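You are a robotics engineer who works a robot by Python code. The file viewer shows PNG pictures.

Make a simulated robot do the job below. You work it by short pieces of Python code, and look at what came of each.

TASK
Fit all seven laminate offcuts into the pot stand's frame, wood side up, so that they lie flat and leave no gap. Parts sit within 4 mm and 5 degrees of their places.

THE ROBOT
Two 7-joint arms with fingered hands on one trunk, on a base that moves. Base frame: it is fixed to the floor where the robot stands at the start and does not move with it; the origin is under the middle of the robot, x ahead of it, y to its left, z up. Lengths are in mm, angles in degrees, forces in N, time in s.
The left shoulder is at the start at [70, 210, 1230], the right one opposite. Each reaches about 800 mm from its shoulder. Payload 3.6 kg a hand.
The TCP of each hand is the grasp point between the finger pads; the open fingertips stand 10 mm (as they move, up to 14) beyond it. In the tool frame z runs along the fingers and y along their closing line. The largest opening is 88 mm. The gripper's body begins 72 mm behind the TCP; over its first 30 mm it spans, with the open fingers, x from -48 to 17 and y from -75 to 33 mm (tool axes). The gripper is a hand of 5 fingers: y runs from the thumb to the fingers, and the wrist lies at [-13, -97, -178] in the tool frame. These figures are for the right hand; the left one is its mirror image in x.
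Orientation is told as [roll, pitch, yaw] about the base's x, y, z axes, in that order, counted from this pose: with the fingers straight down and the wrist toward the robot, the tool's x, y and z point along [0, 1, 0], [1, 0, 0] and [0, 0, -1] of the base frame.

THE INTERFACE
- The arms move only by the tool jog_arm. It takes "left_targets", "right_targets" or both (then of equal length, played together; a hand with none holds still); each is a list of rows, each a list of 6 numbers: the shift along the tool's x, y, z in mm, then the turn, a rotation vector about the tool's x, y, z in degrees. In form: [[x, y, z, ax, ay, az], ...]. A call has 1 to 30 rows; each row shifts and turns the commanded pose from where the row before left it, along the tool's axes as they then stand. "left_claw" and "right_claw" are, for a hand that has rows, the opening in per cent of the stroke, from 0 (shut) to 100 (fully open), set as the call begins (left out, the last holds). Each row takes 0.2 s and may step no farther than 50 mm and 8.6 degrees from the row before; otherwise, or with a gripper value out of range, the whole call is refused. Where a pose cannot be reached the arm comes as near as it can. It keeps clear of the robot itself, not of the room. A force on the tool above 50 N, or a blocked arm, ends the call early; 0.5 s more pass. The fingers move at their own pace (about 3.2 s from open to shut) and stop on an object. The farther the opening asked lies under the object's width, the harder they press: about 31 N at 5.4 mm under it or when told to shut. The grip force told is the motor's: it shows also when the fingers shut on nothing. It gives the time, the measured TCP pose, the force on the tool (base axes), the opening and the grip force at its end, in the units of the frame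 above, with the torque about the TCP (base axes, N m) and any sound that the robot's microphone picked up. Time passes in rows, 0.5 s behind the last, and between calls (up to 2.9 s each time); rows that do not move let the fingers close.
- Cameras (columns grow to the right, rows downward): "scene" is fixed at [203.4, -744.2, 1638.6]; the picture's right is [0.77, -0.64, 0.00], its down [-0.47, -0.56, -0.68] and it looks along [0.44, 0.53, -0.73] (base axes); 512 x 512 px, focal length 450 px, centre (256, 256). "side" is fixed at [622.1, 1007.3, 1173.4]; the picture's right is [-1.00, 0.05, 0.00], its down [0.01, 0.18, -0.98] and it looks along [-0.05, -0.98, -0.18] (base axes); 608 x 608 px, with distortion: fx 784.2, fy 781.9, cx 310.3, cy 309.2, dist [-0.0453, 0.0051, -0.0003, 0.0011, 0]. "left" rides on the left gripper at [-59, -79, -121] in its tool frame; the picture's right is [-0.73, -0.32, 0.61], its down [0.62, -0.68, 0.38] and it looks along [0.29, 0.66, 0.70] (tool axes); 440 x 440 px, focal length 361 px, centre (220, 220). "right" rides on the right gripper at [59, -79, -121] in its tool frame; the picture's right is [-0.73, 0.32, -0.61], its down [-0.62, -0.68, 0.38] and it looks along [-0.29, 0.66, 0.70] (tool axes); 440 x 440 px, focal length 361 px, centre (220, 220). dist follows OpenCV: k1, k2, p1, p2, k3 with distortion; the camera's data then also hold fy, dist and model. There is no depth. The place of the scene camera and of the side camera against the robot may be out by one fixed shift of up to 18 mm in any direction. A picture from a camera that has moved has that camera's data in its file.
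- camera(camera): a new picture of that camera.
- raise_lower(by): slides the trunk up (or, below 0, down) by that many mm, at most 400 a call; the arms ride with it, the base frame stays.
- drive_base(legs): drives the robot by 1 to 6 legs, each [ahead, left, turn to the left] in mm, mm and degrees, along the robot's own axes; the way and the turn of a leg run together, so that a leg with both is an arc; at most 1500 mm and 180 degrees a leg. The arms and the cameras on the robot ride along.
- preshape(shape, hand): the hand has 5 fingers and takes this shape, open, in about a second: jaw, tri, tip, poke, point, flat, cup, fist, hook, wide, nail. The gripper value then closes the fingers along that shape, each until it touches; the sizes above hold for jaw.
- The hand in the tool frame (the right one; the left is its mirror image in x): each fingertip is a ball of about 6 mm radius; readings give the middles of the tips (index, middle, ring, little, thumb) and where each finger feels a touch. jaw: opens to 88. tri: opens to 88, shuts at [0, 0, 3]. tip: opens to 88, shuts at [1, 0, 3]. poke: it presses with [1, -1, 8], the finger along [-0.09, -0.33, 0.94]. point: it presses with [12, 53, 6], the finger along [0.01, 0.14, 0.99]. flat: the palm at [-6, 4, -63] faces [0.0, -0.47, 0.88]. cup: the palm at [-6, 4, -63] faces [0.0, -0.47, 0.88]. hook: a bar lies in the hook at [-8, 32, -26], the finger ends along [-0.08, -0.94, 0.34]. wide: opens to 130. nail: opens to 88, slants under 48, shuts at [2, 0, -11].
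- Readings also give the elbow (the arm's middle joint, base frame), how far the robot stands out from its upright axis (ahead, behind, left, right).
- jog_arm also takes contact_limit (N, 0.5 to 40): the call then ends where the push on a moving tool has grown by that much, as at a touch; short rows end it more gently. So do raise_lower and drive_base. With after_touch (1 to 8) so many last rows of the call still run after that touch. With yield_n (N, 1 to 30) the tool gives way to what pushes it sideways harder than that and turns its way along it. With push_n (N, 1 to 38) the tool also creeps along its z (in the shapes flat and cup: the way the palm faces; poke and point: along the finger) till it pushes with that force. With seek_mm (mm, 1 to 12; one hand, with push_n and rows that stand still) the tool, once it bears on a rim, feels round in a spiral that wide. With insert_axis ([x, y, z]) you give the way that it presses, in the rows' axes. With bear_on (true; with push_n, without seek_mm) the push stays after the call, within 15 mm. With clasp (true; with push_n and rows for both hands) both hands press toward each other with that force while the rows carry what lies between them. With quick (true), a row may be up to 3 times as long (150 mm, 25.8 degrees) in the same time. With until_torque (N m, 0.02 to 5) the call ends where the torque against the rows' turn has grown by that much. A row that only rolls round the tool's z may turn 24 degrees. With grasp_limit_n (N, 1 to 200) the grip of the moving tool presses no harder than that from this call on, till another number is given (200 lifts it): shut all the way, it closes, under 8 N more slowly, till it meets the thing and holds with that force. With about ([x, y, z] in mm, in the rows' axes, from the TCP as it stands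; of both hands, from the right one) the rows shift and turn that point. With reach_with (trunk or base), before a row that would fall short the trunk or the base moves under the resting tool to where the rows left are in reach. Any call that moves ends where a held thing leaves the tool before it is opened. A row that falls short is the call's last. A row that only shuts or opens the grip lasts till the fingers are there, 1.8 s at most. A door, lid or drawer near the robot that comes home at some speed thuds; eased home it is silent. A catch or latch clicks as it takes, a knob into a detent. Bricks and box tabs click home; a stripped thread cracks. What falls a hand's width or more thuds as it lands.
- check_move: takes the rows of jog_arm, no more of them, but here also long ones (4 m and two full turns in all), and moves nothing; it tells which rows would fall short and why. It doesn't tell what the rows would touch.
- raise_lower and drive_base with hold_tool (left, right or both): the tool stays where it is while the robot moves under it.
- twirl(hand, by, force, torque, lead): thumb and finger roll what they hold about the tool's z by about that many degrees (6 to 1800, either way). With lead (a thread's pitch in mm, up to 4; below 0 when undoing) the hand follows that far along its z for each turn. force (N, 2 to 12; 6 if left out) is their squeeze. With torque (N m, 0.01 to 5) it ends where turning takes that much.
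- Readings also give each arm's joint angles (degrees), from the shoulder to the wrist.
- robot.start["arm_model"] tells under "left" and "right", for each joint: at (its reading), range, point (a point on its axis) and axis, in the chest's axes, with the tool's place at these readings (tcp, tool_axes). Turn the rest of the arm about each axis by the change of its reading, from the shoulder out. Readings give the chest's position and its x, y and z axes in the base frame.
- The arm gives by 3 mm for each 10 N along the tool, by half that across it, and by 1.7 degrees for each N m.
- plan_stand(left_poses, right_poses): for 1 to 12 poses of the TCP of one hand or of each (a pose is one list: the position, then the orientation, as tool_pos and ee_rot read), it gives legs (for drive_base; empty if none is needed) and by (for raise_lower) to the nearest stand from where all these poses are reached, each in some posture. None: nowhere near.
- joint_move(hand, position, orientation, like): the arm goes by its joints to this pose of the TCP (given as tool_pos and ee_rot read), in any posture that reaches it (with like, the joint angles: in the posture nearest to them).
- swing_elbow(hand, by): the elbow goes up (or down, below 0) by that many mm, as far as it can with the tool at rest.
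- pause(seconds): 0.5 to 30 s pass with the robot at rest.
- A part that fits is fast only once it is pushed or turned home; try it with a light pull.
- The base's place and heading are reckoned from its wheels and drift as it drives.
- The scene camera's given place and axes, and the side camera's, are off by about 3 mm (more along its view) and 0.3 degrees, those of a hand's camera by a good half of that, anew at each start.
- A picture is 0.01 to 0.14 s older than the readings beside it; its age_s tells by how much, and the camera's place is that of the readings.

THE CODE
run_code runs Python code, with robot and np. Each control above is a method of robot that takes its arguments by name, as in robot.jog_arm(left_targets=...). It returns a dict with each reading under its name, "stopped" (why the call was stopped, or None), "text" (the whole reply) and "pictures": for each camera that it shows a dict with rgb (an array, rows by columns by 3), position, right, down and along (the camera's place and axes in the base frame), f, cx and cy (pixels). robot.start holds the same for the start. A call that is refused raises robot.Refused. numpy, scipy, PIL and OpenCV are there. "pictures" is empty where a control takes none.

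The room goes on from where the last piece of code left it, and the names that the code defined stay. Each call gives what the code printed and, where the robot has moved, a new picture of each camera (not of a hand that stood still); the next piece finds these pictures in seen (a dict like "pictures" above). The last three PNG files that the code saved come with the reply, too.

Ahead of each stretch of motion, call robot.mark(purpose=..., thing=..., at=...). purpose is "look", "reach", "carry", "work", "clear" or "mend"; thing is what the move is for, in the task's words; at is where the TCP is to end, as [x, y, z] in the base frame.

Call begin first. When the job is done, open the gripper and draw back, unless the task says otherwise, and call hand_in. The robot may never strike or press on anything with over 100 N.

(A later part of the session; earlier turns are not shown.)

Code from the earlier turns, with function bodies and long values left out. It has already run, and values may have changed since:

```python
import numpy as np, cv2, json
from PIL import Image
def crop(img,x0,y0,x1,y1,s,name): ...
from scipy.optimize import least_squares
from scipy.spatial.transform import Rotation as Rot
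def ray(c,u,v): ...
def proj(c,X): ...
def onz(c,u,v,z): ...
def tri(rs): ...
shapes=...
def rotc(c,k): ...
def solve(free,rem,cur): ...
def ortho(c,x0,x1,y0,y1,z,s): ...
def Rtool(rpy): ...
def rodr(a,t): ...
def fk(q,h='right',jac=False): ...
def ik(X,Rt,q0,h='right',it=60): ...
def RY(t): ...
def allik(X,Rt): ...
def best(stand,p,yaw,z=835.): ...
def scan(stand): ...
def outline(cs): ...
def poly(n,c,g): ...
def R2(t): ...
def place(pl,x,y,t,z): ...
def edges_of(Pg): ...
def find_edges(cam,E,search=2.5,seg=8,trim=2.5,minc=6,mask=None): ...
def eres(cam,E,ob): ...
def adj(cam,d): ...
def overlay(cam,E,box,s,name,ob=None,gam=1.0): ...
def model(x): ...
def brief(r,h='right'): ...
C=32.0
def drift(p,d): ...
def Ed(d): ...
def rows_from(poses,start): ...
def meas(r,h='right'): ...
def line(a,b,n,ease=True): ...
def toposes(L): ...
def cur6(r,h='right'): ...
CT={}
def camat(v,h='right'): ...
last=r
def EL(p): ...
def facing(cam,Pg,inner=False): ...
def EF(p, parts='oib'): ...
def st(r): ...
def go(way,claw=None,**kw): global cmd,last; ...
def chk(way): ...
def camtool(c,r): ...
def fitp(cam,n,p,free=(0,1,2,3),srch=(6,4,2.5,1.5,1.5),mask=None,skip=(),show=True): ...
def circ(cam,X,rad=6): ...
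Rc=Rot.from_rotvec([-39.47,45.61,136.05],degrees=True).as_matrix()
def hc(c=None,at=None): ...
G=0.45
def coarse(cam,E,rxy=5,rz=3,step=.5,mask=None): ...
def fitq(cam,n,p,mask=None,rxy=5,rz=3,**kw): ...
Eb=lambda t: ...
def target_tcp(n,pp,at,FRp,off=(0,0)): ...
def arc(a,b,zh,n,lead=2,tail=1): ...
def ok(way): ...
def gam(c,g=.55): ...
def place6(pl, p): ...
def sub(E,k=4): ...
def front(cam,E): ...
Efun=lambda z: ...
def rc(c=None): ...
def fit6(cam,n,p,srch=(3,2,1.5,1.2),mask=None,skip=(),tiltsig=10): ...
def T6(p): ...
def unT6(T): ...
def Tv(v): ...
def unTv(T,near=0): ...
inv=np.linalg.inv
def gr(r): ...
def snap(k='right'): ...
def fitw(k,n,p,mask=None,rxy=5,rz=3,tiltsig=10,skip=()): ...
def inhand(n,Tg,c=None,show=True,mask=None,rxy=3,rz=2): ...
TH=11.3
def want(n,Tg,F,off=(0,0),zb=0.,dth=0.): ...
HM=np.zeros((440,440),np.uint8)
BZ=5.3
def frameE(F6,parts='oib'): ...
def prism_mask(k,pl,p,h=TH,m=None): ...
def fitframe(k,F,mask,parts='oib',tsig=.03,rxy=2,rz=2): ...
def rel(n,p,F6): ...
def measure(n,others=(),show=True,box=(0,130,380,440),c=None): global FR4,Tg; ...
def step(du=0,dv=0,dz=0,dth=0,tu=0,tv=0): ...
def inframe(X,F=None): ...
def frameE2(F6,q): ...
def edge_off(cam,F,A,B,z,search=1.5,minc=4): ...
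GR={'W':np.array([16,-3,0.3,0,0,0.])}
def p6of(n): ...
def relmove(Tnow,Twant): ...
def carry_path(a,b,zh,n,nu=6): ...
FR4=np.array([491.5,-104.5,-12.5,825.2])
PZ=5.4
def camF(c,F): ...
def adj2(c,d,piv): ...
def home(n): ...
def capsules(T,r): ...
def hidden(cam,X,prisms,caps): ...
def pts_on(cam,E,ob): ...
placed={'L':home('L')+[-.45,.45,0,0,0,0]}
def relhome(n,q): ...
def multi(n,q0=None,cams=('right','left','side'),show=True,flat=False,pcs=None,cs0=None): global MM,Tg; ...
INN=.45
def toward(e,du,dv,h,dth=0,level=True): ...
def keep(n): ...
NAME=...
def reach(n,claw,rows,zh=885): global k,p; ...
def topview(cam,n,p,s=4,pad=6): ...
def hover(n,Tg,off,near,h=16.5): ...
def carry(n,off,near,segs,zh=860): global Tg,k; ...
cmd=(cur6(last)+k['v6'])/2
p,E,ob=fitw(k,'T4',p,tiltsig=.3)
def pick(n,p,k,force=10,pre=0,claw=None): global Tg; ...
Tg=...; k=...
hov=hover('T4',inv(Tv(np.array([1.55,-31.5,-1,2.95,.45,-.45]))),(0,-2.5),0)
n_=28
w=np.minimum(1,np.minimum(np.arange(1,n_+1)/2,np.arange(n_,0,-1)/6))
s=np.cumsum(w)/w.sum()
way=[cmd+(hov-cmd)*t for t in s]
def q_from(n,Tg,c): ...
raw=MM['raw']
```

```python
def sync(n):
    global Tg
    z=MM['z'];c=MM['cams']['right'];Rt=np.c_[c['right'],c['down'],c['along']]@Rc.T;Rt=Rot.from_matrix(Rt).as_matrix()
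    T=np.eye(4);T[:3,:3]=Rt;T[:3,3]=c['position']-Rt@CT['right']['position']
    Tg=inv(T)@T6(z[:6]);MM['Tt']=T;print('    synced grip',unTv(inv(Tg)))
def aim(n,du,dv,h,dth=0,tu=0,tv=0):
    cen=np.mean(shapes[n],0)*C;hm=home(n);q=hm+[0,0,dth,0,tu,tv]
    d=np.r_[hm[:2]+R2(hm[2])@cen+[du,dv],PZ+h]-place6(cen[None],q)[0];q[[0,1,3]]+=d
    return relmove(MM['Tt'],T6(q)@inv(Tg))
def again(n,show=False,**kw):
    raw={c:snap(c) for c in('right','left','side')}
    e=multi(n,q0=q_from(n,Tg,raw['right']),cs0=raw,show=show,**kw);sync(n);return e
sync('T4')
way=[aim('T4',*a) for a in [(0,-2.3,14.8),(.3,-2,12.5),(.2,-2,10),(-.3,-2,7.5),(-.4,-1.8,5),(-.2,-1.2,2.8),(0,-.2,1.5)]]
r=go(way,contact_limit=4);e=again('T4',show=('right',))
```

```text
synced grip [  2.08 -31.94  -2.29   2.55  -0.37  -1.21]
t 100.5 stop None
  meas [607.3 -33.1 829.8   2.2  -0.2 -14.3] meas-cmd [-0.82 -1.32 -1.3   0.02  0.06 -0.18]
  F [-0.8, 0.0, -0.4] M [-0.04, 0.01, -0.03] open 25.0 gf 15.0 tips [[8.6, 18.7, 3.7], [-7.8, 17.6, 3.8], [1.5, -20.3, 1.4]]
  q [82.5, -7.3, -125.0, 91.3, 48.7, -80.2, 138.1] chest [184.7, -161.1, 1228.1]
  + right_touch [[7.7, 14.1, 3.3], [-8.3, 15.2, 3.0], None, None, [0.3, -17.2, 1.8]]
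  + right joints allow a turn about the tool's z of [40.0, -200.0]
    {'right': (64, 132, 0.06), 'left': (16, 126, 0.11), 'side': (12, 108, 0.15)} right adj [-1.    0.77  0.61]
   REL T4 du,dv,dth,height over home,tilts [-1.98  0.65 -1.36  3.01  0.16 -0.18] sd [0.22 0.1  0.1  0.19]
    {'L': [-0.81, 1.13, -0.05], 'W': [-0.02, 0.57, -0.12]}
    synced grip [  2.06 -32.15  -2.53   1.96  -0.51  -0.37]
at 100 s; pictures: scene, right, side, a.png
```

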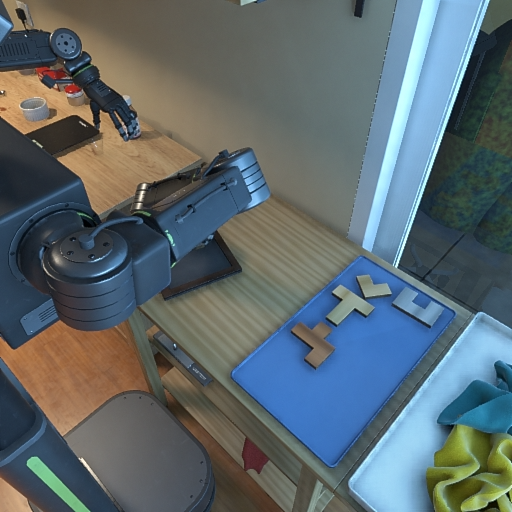

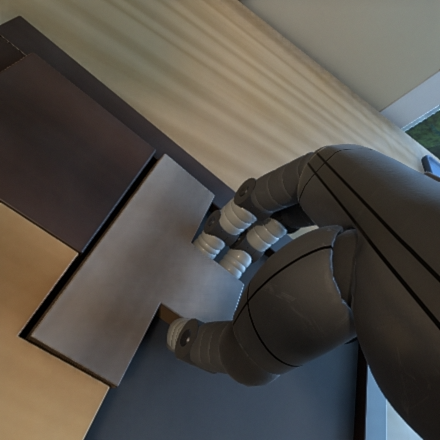

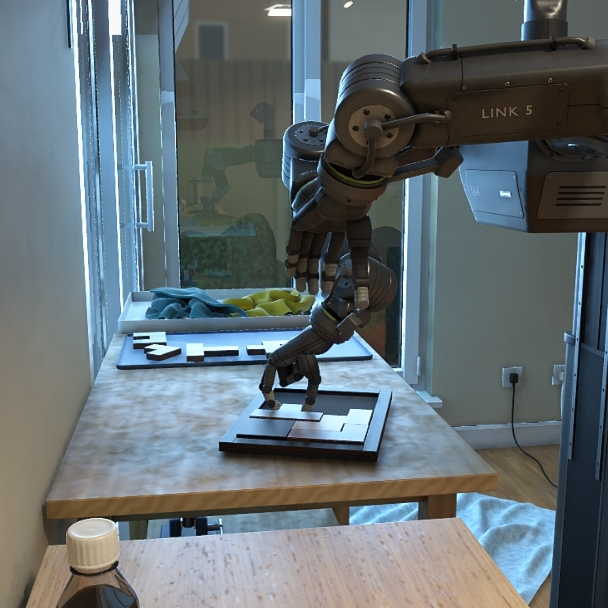

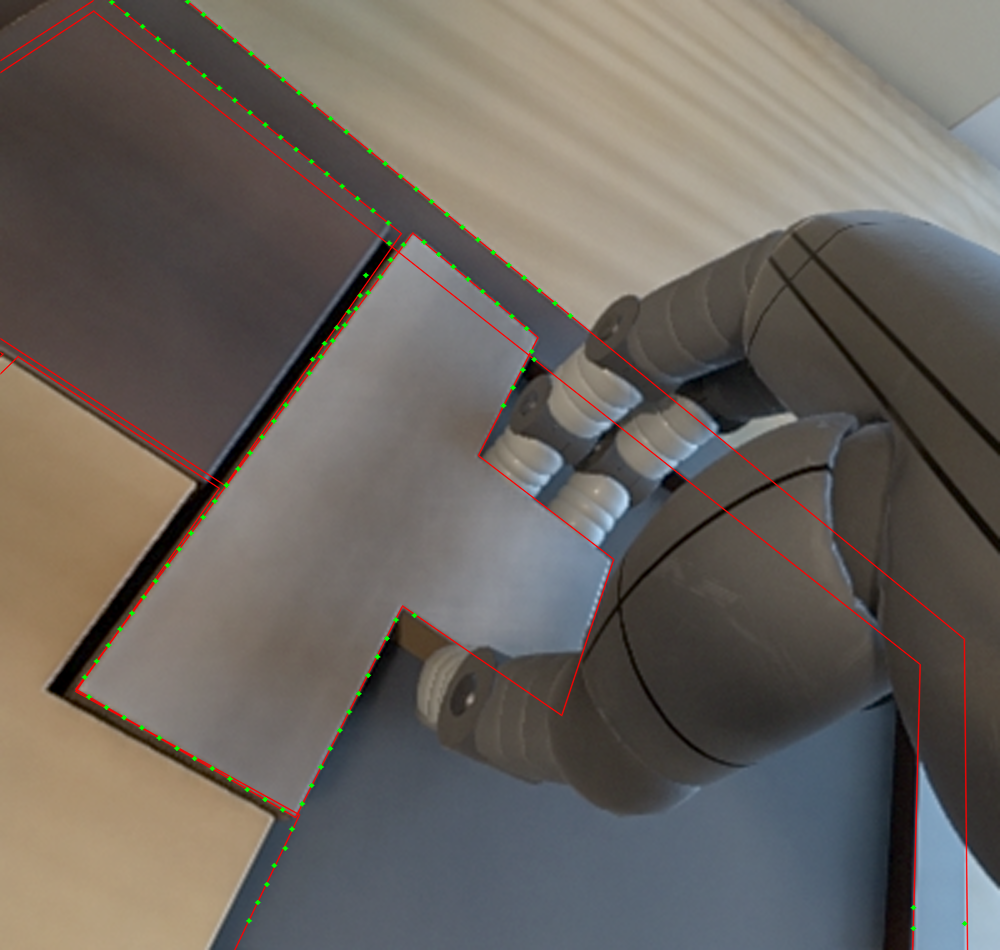

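```python
def scene_shift(cc,n,q,caps,rxy=4.5,rz=3):
    """coarse translation of a camera against the things at rest (top and foot edges)"""
    Z6=np.zeros(6);oth=[m for m in placed if m!=n]
    tops=[place6(poly(m,C,G),placed[m]) for m in oth]+[place6(poly('B',C,G),Z6)+[0,0,BZ]]
    Es=[];ow=[]
    for t,Pg in enumerate(tops):
        E=edges_of(Pg);E=np.r_[E,E[facing(cc,Pg)>.1]-[0,0,TH]];Es.append(E);ow+=[t]*len(E)
    Pi=place6(poly('R',C,-INN),Z6);Po=place6(poly('R',C,-18),Z6)
    E=np.r_[edges_of(Pi),edges_of(Po),edges_of(Pi)[facing(cc,Pi,True)>.1]-[0,0,TH-PZ],edges_of(Po)[facing(cc,Po)>.05]-[0,0,11.5]];Es.append(E);ow+=[-1]*len(E)
    X=[];T=[];O=[]
    for (A,B),o in zip(np.concatenate(Es),ow):
        m=max(2,int(np.linalg.norm(B-A)/5));t=(np.arange(m)+.5)/m;X.append(A+np.outer(t,B-A));T+=[(B-A)/np.linalg.norm(B-A)]*m;O+=[o]*m
    X=np.concatenate(X);T=np.array(T);O=np.array(O)
    uv=proj(cc,X);k=((X-cc['position'])@cc['along']>30)&(uv>8).all(1)&(uv<cc['rgb'].shape[0]-8).all(1);X,T,O=X[k],T[k],O[k]
    Ph=place6(poly(n,C,G),q)
    pr=[(Pg,Pg[0,2]-TH,Pg[0,2],O==t) for t,Pg in enumerate(tops)]+[(Ph,q[3]-TH,q[3],O==99)]
    k=~hidden(cc,X,pr,caps);X,T=X[k],T[k]
    d=proj(cc,X+T)-proj(cc,X);d/=np.linalg.norm(d,axis=1)[:,None];N=np.c_[-d[:,1],d[:,0]]
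    img=cv2.GaussianBlur(cc['rgb'].astype(np.float32),(0,0),.8);gx=cv2.Sobel(img,cv2.CV_32F,1,0)/8;gy=cv2.Sobel(img,cv2.CV_32F,0,1)/8
    mk=np.zeros(img.shape[:2],np.uint8);cv2.fillPoly(mk,[proj(cc,Ph).astype(np.int32)],1);mk=cv2.dilate(mk,np.ones((5,5),np.uint8))>0;gx[mk]=0;gy[mk]=0
    D=np.stack(np.meshgrid(np.arange(-rxy,rxy+.01,.4),np.arange(-rxy,rxy+.01,.4),np.arange(-rz,rz+.01,.75)),-1).reshape(-1,3)
    uv=(proj(cc,(X[None]+D[:,None]).reshape(-1,3))-.5).reshape(len(D),-1,2).astype(np.float32)
    a=cv2.remap(gx,uv[...,0],uv[...,1],cv2.INTER_LINEAR);b=cv2.remap(gy,uv[...,0],uv[...,1],cv2.INTER_LINEAR)
    s=np.sqrt(np.linalg.norm(a*N[None,:,0,None]+b*N[None,:,1,None],axis=2)).sum(1)
    return D[s.argmax()]
FR0=FR4.copy()
def again(n,show=False,raw=None,q=None,**kw):
    """q given: the piece lies free near q; else it is held with grip Tg"""
    global FR4
    raw=raw or {c:snap(c) for c in('right','left','side')}
    FR4=FR0.copy();k=rc(raw['right']);Tt=inv(T6(np.r_[FR4,0,0]))@Tv(k['v6'])
    d=scene_shift(gam(camF(k,FR4),.7),n,q_from(n,Tg,raw['right']) if q is None else q,capsules(Tt,last))
    FR4[:2]+=R2(FR4[2])@d[:2];FR4[3]+=d[2];print('    scene shift',d)
    if q is None:q0=q_from(n,Tg,raw['right'])
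    else:
        cc=gam(camF(k,FR4),.7);q0=np.array(q,float);Pg=place6(poly(n,C,G),q0);E=edges_of(Pg)
        q0[[0,1,3]]+=coarse(cc,E,2.5,0,.3,mask=HM>0)
    e=multi(n,q0=q0,cs0=raw,show=show,**kw);sync(n);FR4=FR0.copy();return e
e=again('T4',show=('right','left'),raw=MM['raw'])
```

```text
scene shift [-1.7  1.5  1.5]
    {'right': (42, 117, 0.1), 'left': (12, 117, 0.11), 'side': (9, 101, 0.12)} right adj [-1.36 -0.15  0.97]
   REL T4 du,dv,dth,height over home,tilts [-0.72 -1.77 -0.96  1.82 -0.18 -0.37] sd [0.2  0.07 0.1  0.16]
    {'L': [-0.83, 1.15, -0.11], 'W': [-0.02, 1.0, -0.28]}
    synced grip [  2.17 -32.12  -2.79   2.57  -0.28  -0.42]
at 100 s; pictures: a.png, b.png
```

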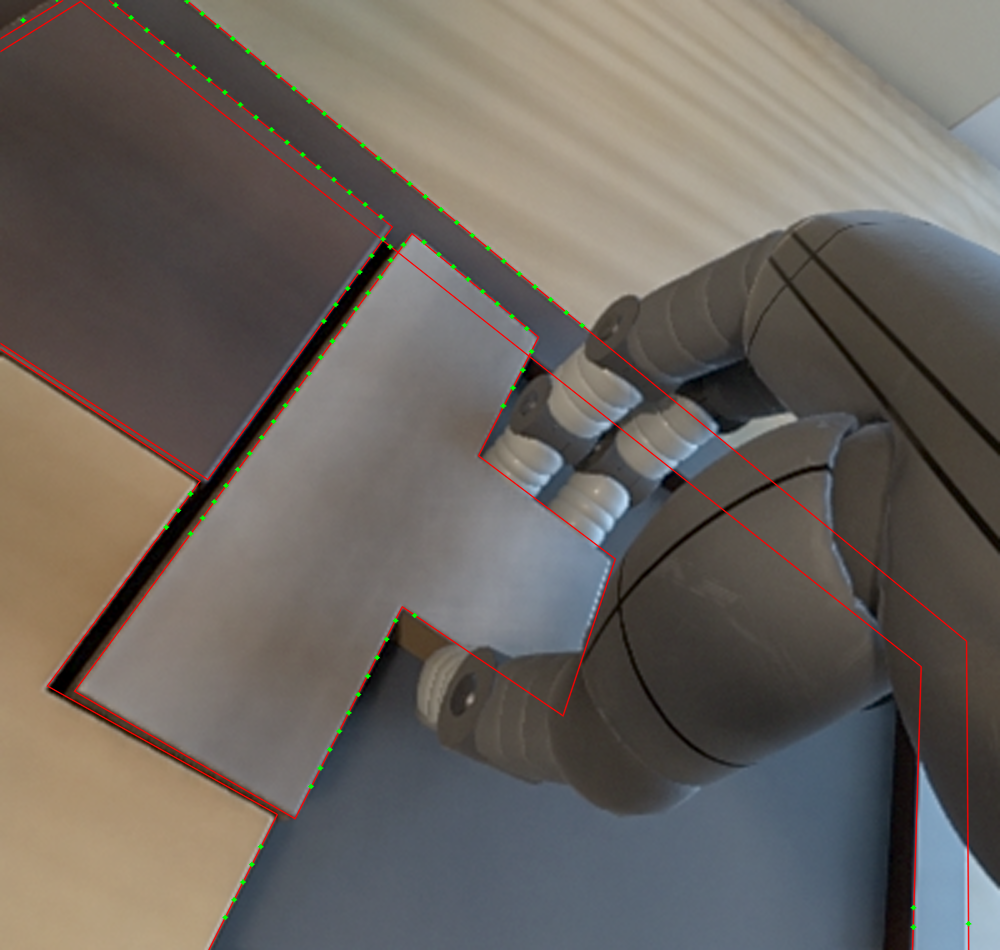

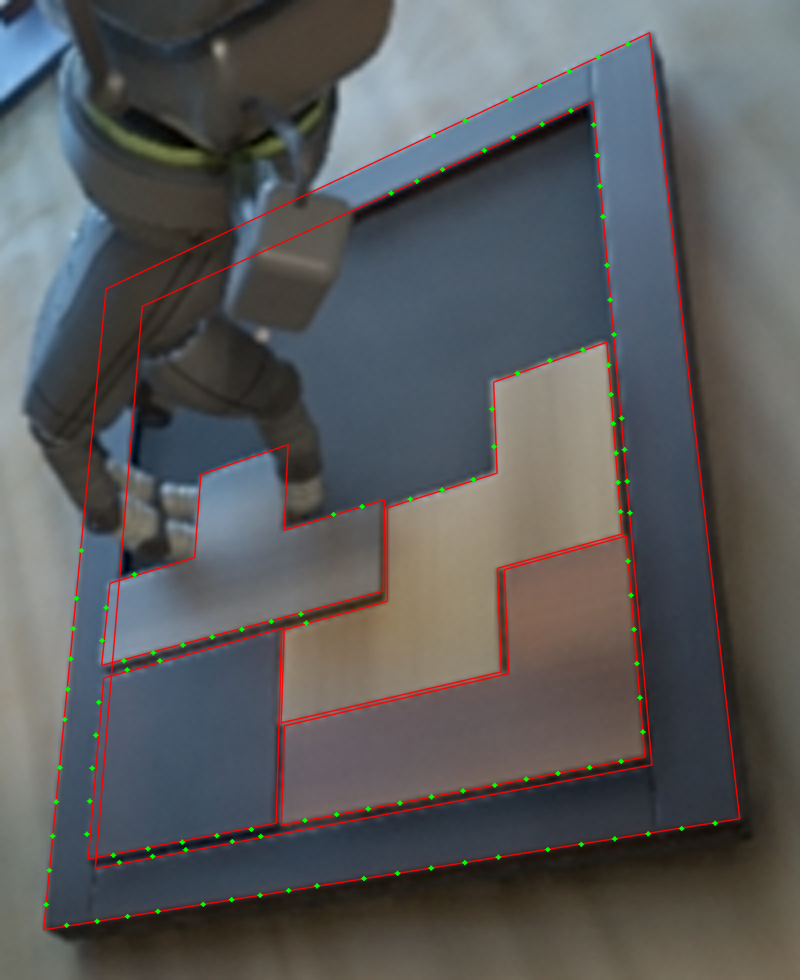

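```python
r=go([aim('T4',-.3,0,1.6,-.4),aim('T4',.2,1.4,1.3)]);e=again('T4')
if e[1]>0.1:
    robot.mark(purpose='clear',thing=NAME['T4'],at=cmd[:3].tolist())
    r=go([cmd],claw=42)
    e=again('T4',q=home('T4')+[0,.7,0,0,0,0],show=('right','left'),flat=True)
```

```text
t 101.2 stop None
  meas [609.3 -31.6 829.5   2.1   0.3 -13.5] meas-cmd [-0.8  -2.66 -0.97 -0.26  0.19 -0.33]
  F [-3.5, -1.7, 0.0] M [-0.01, -0.02, 0.01] open 24.7 gf 15.1 tips [[7.5, 17.0, 2.4], [-7.8, 17.6, 3.8], [-0.5, -21.1, 1.0]]
  q [80.8, -6.3, -123.0, 90.3, 47.3, -80.6, 135.2] chest [183.9, -160.8, 1229.1]
  + right_touch [[7.9, 14.5, 3.3], [-8.5, 14.0, 3.0], None, None, [-0.2, -17.1, 2.0]]
  + right joints allow a turn about the tool's z of [40.0, -190.0]
    scene shift [-1.7   0.7   0.75]
    {'right': (24, 93, 0.08), 'left': (8, 113, 0.08), 'side': (5, 94, 0.11)} right adj [-0.49 -0.28 -0.28]
   REL T4 du,dv,dth,height over home,tilts [ 1.5  -0.23 -0.2   0.29  0.36  0.79] sd [0.63 0.2  0.21 0.37]
    {'L': [-0.85, 1.17, -0.14], 'W': [-0.06, 0.56, -0.2]}
    synced grip [  1.54 -31.3   -1.95   1.97  -1.14  -0.5 ]
at 101 s; pictures: scene, side
```

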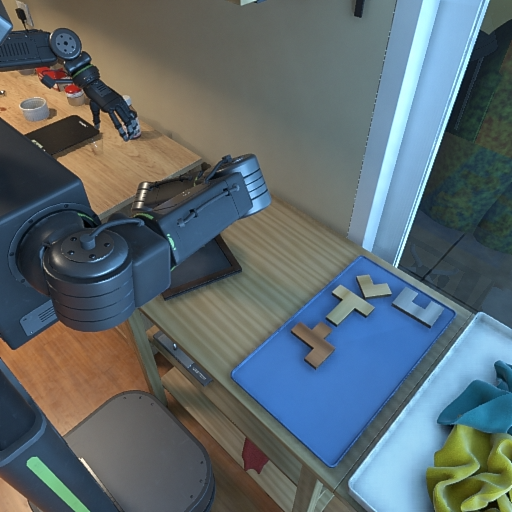

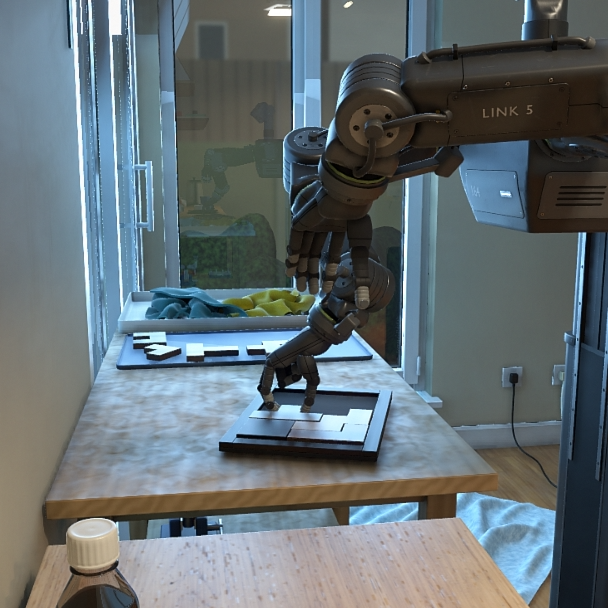

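```python
def flatview(cam,u0,u1,v0,v1,s,name,z=PZ,grid=True):
    im=np.ascontiguousarray(ortho(cam,u0,u1,v0,v1,z,s))
    if grid:
        for u in np.arange(-16,145,32):
            for v in np.arange(-16,209,32):
                x,y=int(round((v1-v)*s-.5)),int(round((u1-u)*s-.5));cv2.line(im,(x-5,y),(x+5,y),(255,0,0),1);cv2.line(im,(x,y-5),(x,y+5),(255,0,0),1)
    Image.fromarray(im).save(name)
flatview(MM['cams']['right'],30,170,60,190,7,'a.png')
flatview(MM['cams']['left'],-40,170,50,230,5,'b.png')
```

```text
at 101 s; pictures: a.png, b.png
```

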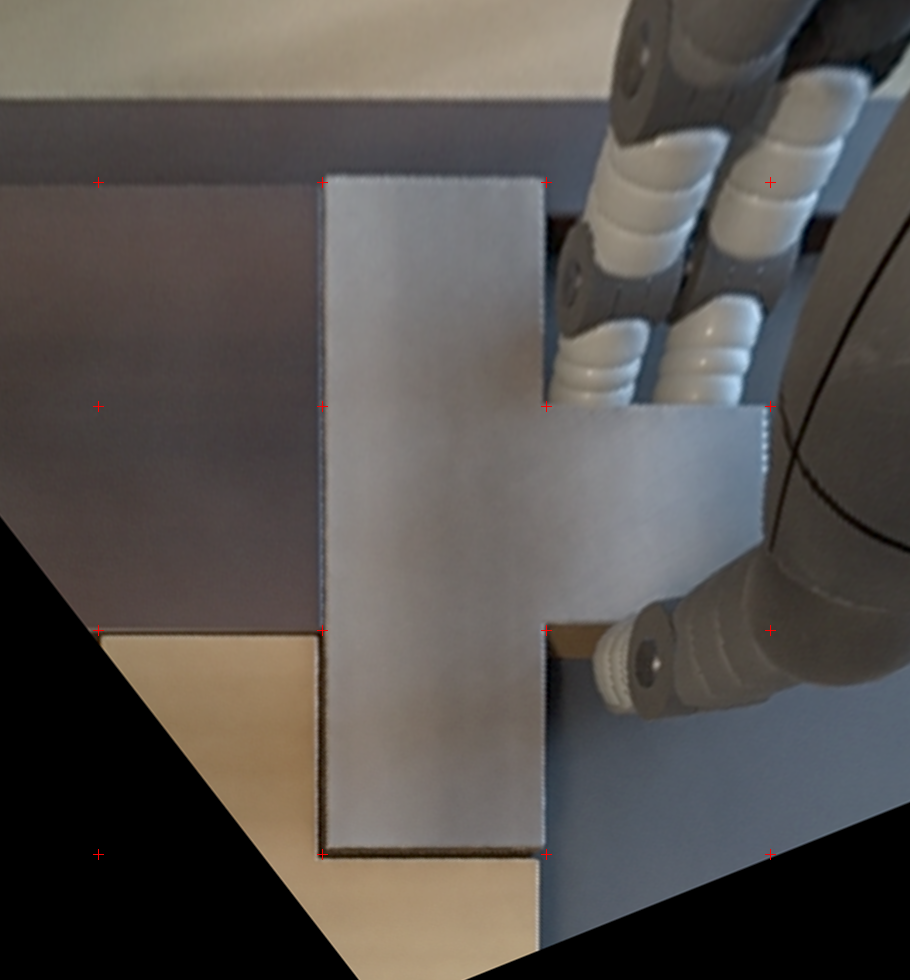

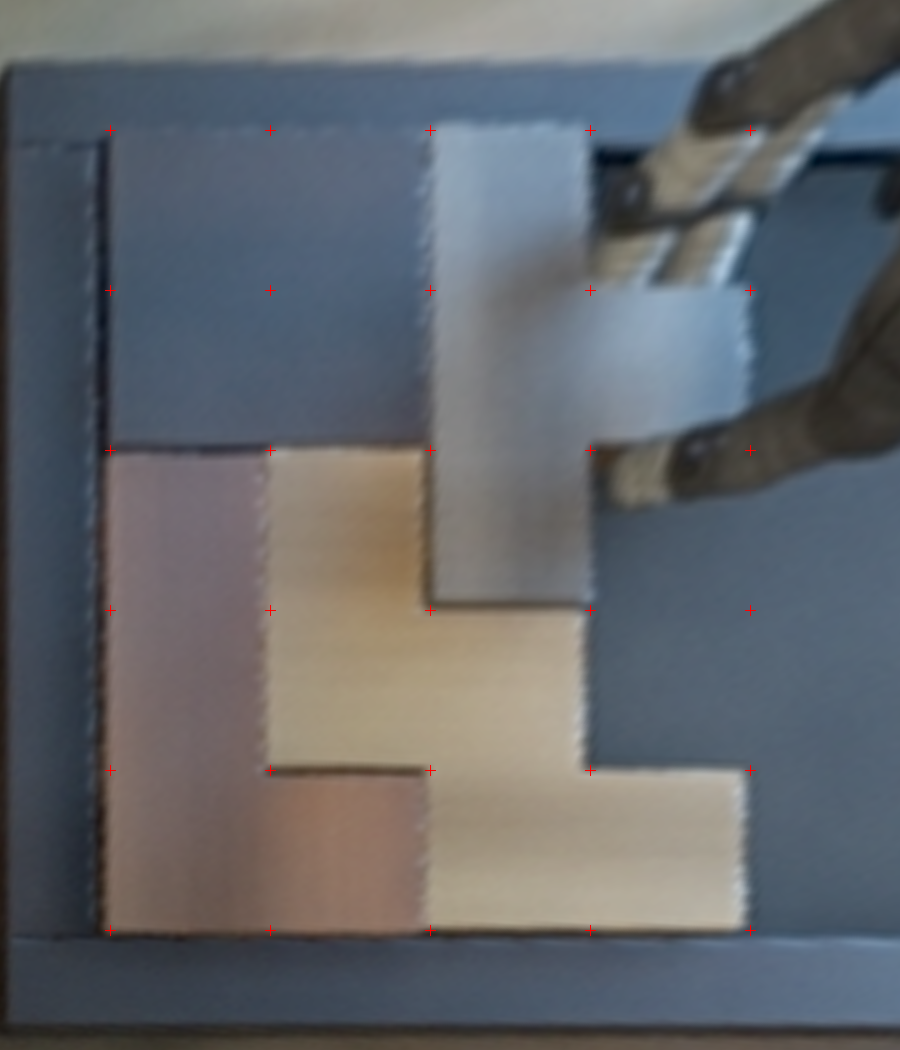

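```python
r=go([step(-1.5,0,0)])
robot.mark(purpose='clear',thing=NAME['T4'],at=cmd[:3].tolist())
r=go([cmd],claw=42)
e=again('T4',q=home('T4')+[0,.3,0,0,0,0],flat=True)
flatview(MM['cams']['right'],30,170,60,190,7,'a.png')
flatview(MM['cams']['left'],-40,170,50,230,4,'b.png')
```

```text
t 101.6 stop None
  meas [609.2 -31.4 829.6   2.1   0.3 -13.5] meas-cmd [ 0.56 -2.79 -0.87 -0.26  0.19 -0.33]
  F [-1.6, -2.8, 0.4] M [-0.02, 0.02, 0.01] open 24.6 gf 15.3 tips [[7.5, 17.0, 2.4], [-7.8, 17.6, 3.8], [-0.5, -21.1, 1.0]]
  q [80.8, -6.3, -122.9, 90.4, 47.2, -80.7, 135.3] chest [184.3, -160.7, 1229.1]
  + right_touch [[7.8, 13.8, 3.0], [-8.3, 13.5, 3.2], None, None, [-0.4, -16.7, 2.2]]
  + right joints allow a turn about the tool's z of [40.0, -190.0]
t 103.3 stop None
  meas [608.  -29.9 830.3   2.1   0.3 -13.5] meas-cmd [-0.64 -1.29 -0.17 -0.26  0.19 -0.33]
  F [0.7, -0.2, 0.4] M [0.02, -0.01, -0.02] open 36.5 gf 0.0 tips [[8.0, 23.6, 4.2], [-6.6, 24.3, 4.4], [0.4, -24.6, 1.5]]
  q [80.7, -6.3, -122.9, 90.4, 47.1, -80.7, 135.4] chest [186.0, -161.5, 1227.9]
  + right_mean force [-0.26, -0.66, 0.26]
  + right joints allow a turn about the tool's z of [40.0, -190.0]
    scene shift [-1.3  1.9  0. ]
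    {'right': (23, 90, 0.1), 'left': (8, 112, 0.09), 'side': (6, 95, 0.13)} right adj [ 0.02 -0.3  -0.76]
   REL T4 du,dv,dth,height over home,tilts [-0.59  0.16 -0.12 -0.01  0.   -0.01] sd [0.14 0.14 0.12 0.09]
    {'L': [-0.81, 1.18, -0.09], 'W': [-0.06, 0.72, -0.16]}
    synced grip [  3.02 -30.62  -2.47   2.32  -0.2   -0.58]
at 103 s; pictures: scene, right, side, a.png, b.png
```

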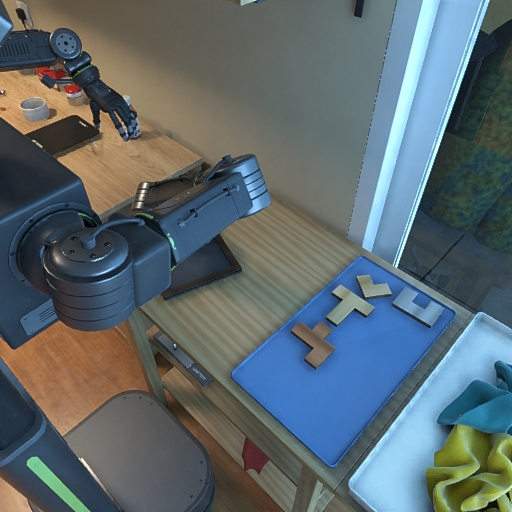

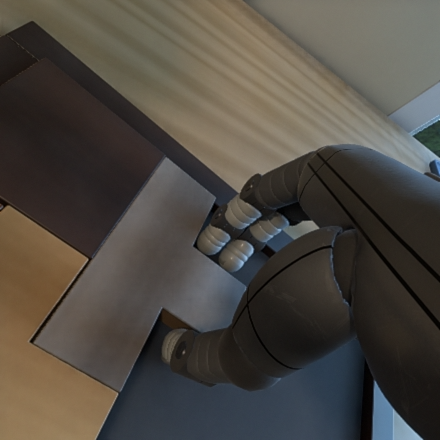

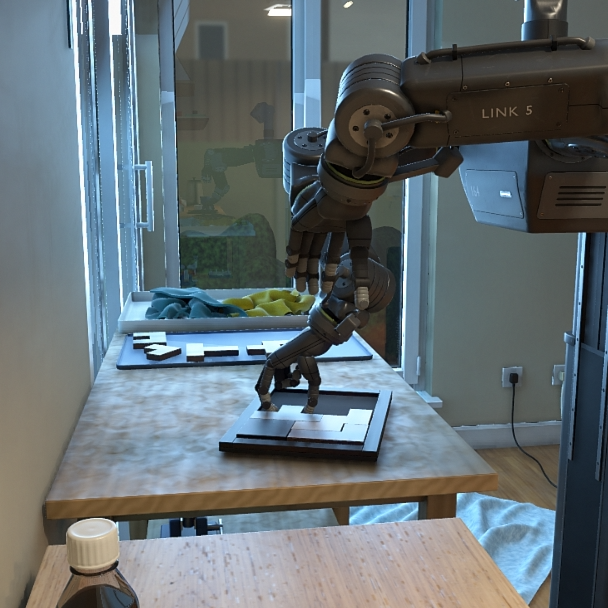

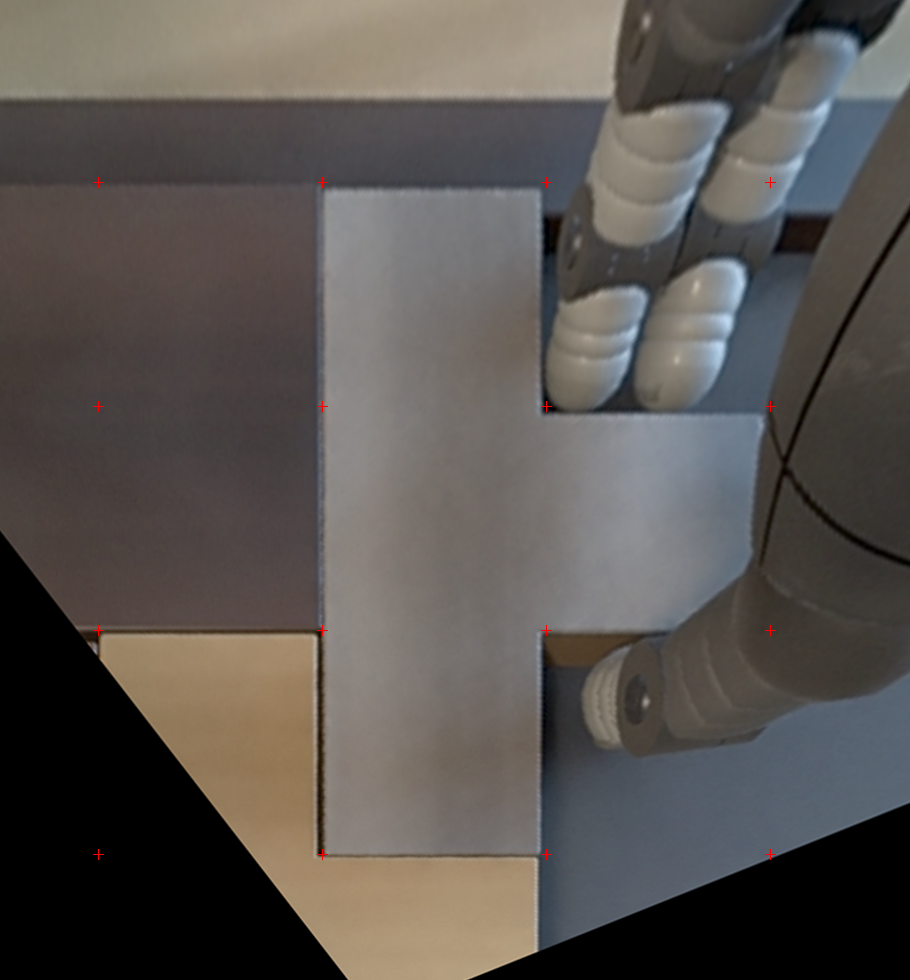

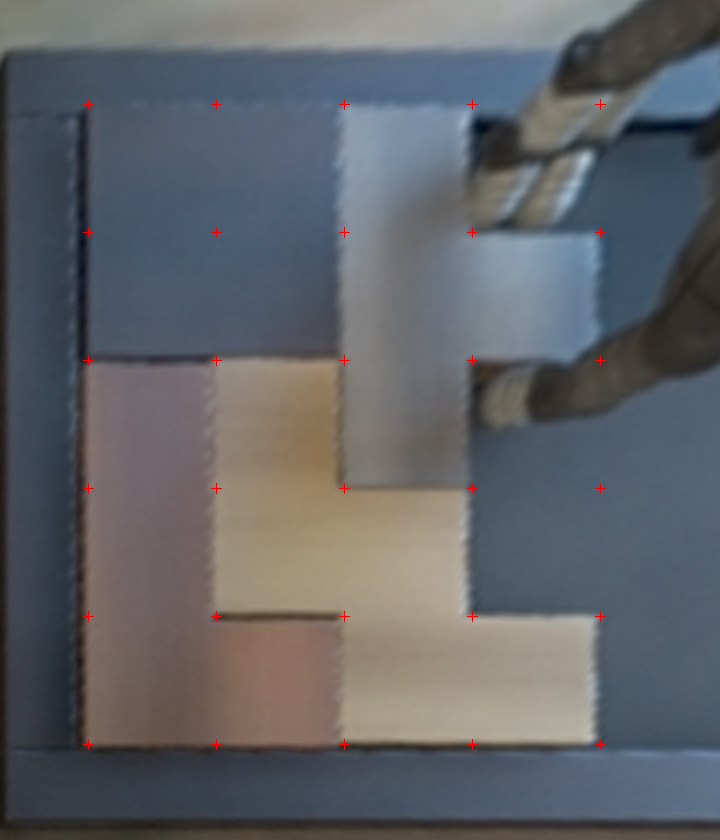

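```python
keep('T4');placed['W']=home('W')+[0,1.0,-.25,0,0,0];placed['L']=home('L')+[-.85,1.1,-.1,0,0,0]
def reach(n,claw,rows,zh=880,near=0,first=None):
    global p,k
    tgt=unTv(T6(p6of(n))@Tv(GR[n]+[0,0,20,0,0,0]),near);print(tgt)
    first=first or [step(0,0,5),step(0,0,14)]
    way=first+arc(first[-1],tgt,zh,rows,lead=0,tail=1)
    if not ok(way+[tgt-[0,0,21,0,0,0]]): return False
    robot.mark(purpose='reach',thing=NAME[n],at=(tgt[:3]-[0,0,20]).tolist())
    r=go(way,claw=claw)
    k=rc();p,E,ob=fitw(k,n,p6of(n),tiltsig=.3);print(p,p6of(n),k['v6']-cmd,'\ngrip',unTv(inv(T6(p))@Tv(k['v6'])),len(ob))
    overlay(k,E,(0,60,400,440),2,'a.png',ob);return True
ZT=827.2
GR['T5']=np.array([-31.8,1.2,-1.0,0,0,90.])
reach('T5',48,21,near=90,first=[step(-.3,-.8,5),step(-.3,-1.5,14)])
```

```text
[ 742.83 -407.69  846.2     0.      0.     96.37]
every row is in reach
t 109.3 stop None
  meas [ 743.1 -409.1  846.5    0.     0.3   96.2] meas-cmd [ 0.27 -1.41  0.3   0.    0.3  -0.17]
  F [0.6, 0.4, 0.3] M [-0.01, 0.01, -0.02] open 41.4 gf 0.1 tips [[6.6, 26.2, 3.4], [-6.6, 28.2, 4.4], [0.3, -27.2, 2.3]]
  q [75.7, 50.3, -107.6, 61.2, 138.6, -59.8, -100.5] chest [185.3, -161.8, 1228.8]
  + right joints allow a turn about the tool's z of [50.0, -30.0]
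[ 775.29 -407.29    6.38  827.38    0.09    0.18] [ 774.56 -405.35    6.37  827.2     0.      0.  ] [-0.51 -0.75  0.69 -0.06  0.2  -0.17] 
grip [-32.96   2.56  19.41  -0.24   0.31  89.82] 63
at 109 s; pictures: scene, right, side, a.png
```

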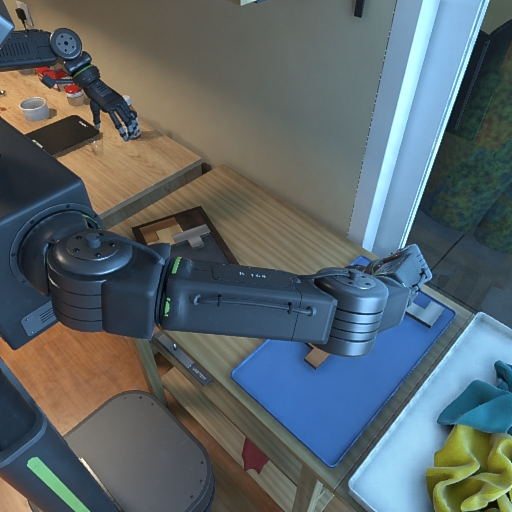

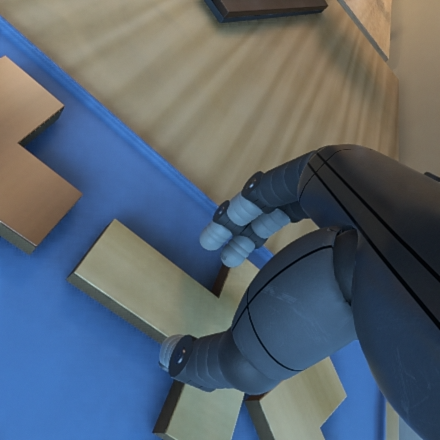

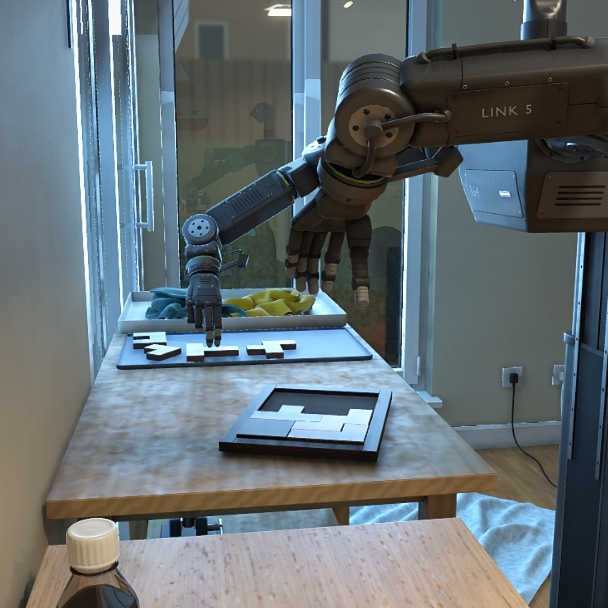

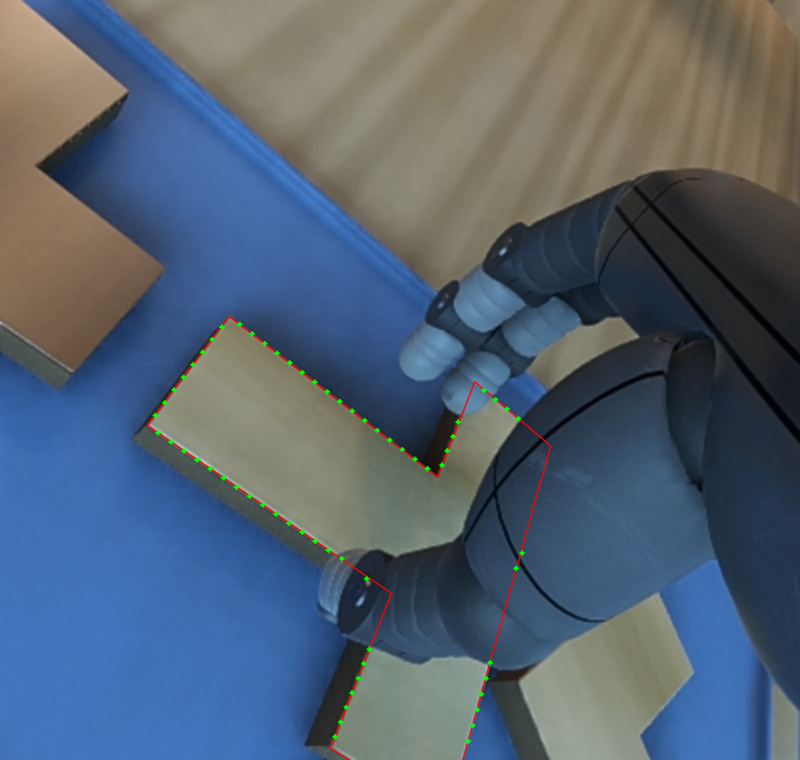

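```python
def track(n,c=None):
    global Tg
    k=rc(c);p0=unT6(Tv(k['v6'])@Tg);Ef=lambda z:edges_of(place6(poly(n,C,G),z));p=p0.copy()
    for s in(3,2,1.3):
        ob=find_edges(k,Ef(p),s,minc=4,mask=HM>0);p=least_squares(lambda z:np.r_[eres(k,Ef(z),ob),(z-p0)/[3,3,3,2,6,6]],p,loss='soft_l1',f_scale=.3).x
    Tg=inv(Tv(k['v6']))@T6(p);d=np.abs(eres(k,Ef(p0),ob))
    print('   tracked grip',unTv(inv(Tg)),len(ob),'moved px',np.percentile(d,[50,90]),'res',np.median(np.abs(eres(k,Ef(p),ob))).round(2))
    return k,Ef(p),ob
def carry(n,off,near,segs,zh=858):
    hov=hover(n,Tg,off,near);path=carry_path(cmd,hov,zh,sum(segs),nu=7);i=0;g0=unTv(inv(Tg))
    robot.mark(purpose='carry',thing=NAME[n],at=(hov[:3]-[0,0,14]).tolist())
    for s in segs:
        way=path[i:i+s];i+=s
        if i==len(path) and len(segs)>1:
            dh=hover(n,Tg,off,near)-hov;way=[w+dh*(j+1)/s for j,w in enumerate(way)]
        if not ok(way):return False
        r=go(way)
        if r['stopped']:return False
        k,E,ob=track(n);g=unTv(inv(Tg),g0[5])
        if g[2]-g0[2]>2 or np.abs(g[3:5]-g0[3:5]).max()>5 or len(ob)<25:
            overlay(gam(k),E,(0,60,400,440),2.5,'a.png',ob);return False
    return True
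if pick('T5',p,k,15):
    if carry('T5',(0,-22),80,(20,24)): e=again('T5',show=True)
```

```text
t 111.0 stop None
  meas [ 742.7 -410.   825.2    0.2   -0.3   96.3] meas-cmd [-1.34 -1.19 -0.48  0.14 -0.1  -0.25]
  F [-0.4, -0.4, 1.2] M [0.01, 0.0, 0.0] open 41.4 gf 0.0 tips [[6.6, 26.2, 3.4], [-6.6, 28.2, 4.4], [0.3, -27.2, 2.3]]
  q [72.0, 48.0, -106.0, 56.4, 139.7, -60.5, -103.5] chest [185.4, -161.8, 1228.8]
  + right joints allow a turn about the tool's z of [50.0, -20.0]
   grip [-32.97   1.31  -1.58   0.08   0.2   89.66] 65 0.1
t 113.2 stop None
  meas [ 742.8 -409.7  826.4    0.3   -0.4   96.3] meas-cmd [-1.24 -0.89  0.14  0.24 -0.2  -0.25]
  F [-0.3, 1.1, -0.4] M [0.02, 0.02, 0.03] open 23.1 gf 14.7 tips [[8.2, 17.2, 4.0], [-6.8, 17.7, 2.8], [-0.2, -21.2, 2.8]]
  q [72.0, 47.9, -105.9, 56.2, 139.7, -60.7, -103.5] chest [185.4, -161.8, 1228.8]
  + right_mean force [0.16, -0.03, 0.01]
  + right_touch [[6.6, 13.3, 4.2], [-6.5, 14.7, 3.4], None, None, [0.3, -16.9, 3.3]]
  + right joints allow a turn about the tool's z of [50.0, -20.0]
   grip [-32.24   2.42  -1.37  -0.03   0.    89.38] 61 0.1
every row is in reach
t 117.6 stop None
  meas [ 679.5 -272.1  857.4   -0.2   -0.1   88.2] meas-cmd [-1.62 -0.95 -0.6  -0.22  0.02 -0.07]
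  F [0.0, 0.0, -1.1] M [0.01, 0.01, -0.02] open 23.1 gf 14.7 tips [[8.2, 17.2, 4.0], [-7.0, 18.4, 4.3], [-0.2, -21.2, 2.8]]
  q [84.9, 49.0, -119.5, 93.1, 124.7, -31.4, -65.0] chest [184.3, -162.2, 1231.4]
  + right_touch [[7.7, 13.3, 3.2], [-7.4, 12.9, 4.0], None, None, [1.0, -17.0, 2.3]]
  + right joints allow a turn about the tool's z of [20.0, -110.0]
   tracked grip [-32.11   2.4   -1.07  -1.29  -0.22  90.25] 41 moved px [1.85 2.94] res 0.04
every row is in reach
t 122.8 stop None
  meas [594.7 -84.3 844.8  -1.4  -0.1  77.9] meas-cmd [-0.02 -2.39 -1.23 -0.11  0.12  0.15]
  F [0.5, 0.2, -0.4] M [0.01, 0.01, 0.0] open 22.0 gf 15.5 tips [[7.3, 18.1, 4.0], [-7.0, 18.4, 4.3], [-0.5, -20.5, 2.0]]
  q [75.4, 27.4, -111.6, 105.6, 50.0, -32.6, 26.2] chest [185.1, -161.5, 1228.7]
  + right_touch [[7.5, 14.8, 3.2], [-7.3, 15.0, 3.8], None, None, [-0.4, -16.3, 3.7]]
  + right joints allow a turn about the tool's z of [60.0, -10.0]
   tracked grip [-32.62   2.18  -1.68  -3.75  -0.28  89.67] 41 moved px [2.27 3.03] res 0.04
    scene shift [-0.9   0.3   0.75]
    {'right': (42, 156, 0.05), 'left': (14, 146, 0.12), 'side': (13, 107, 0.12)} right adj [ 0.62  1.14 -0.5 ]
   REL T5 du,dv,dth,height over home,tilts [  0.58 -20.75   1.35  14.51  -0.47   3.24] sd [0.16 0.21 0.15 0.18]
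    {'L': [-0.61, 1.03, -0.05], 'W': [0.58, 0.86, -0.08], 'T4': [-0.61, 0.27, -0.15]}
    synced grip [-32.46   2.12  -1.43  -4.64  -0.53  89.24]
at 123 s; pictures: scene, right, side, a.png, b.png, c.png
```

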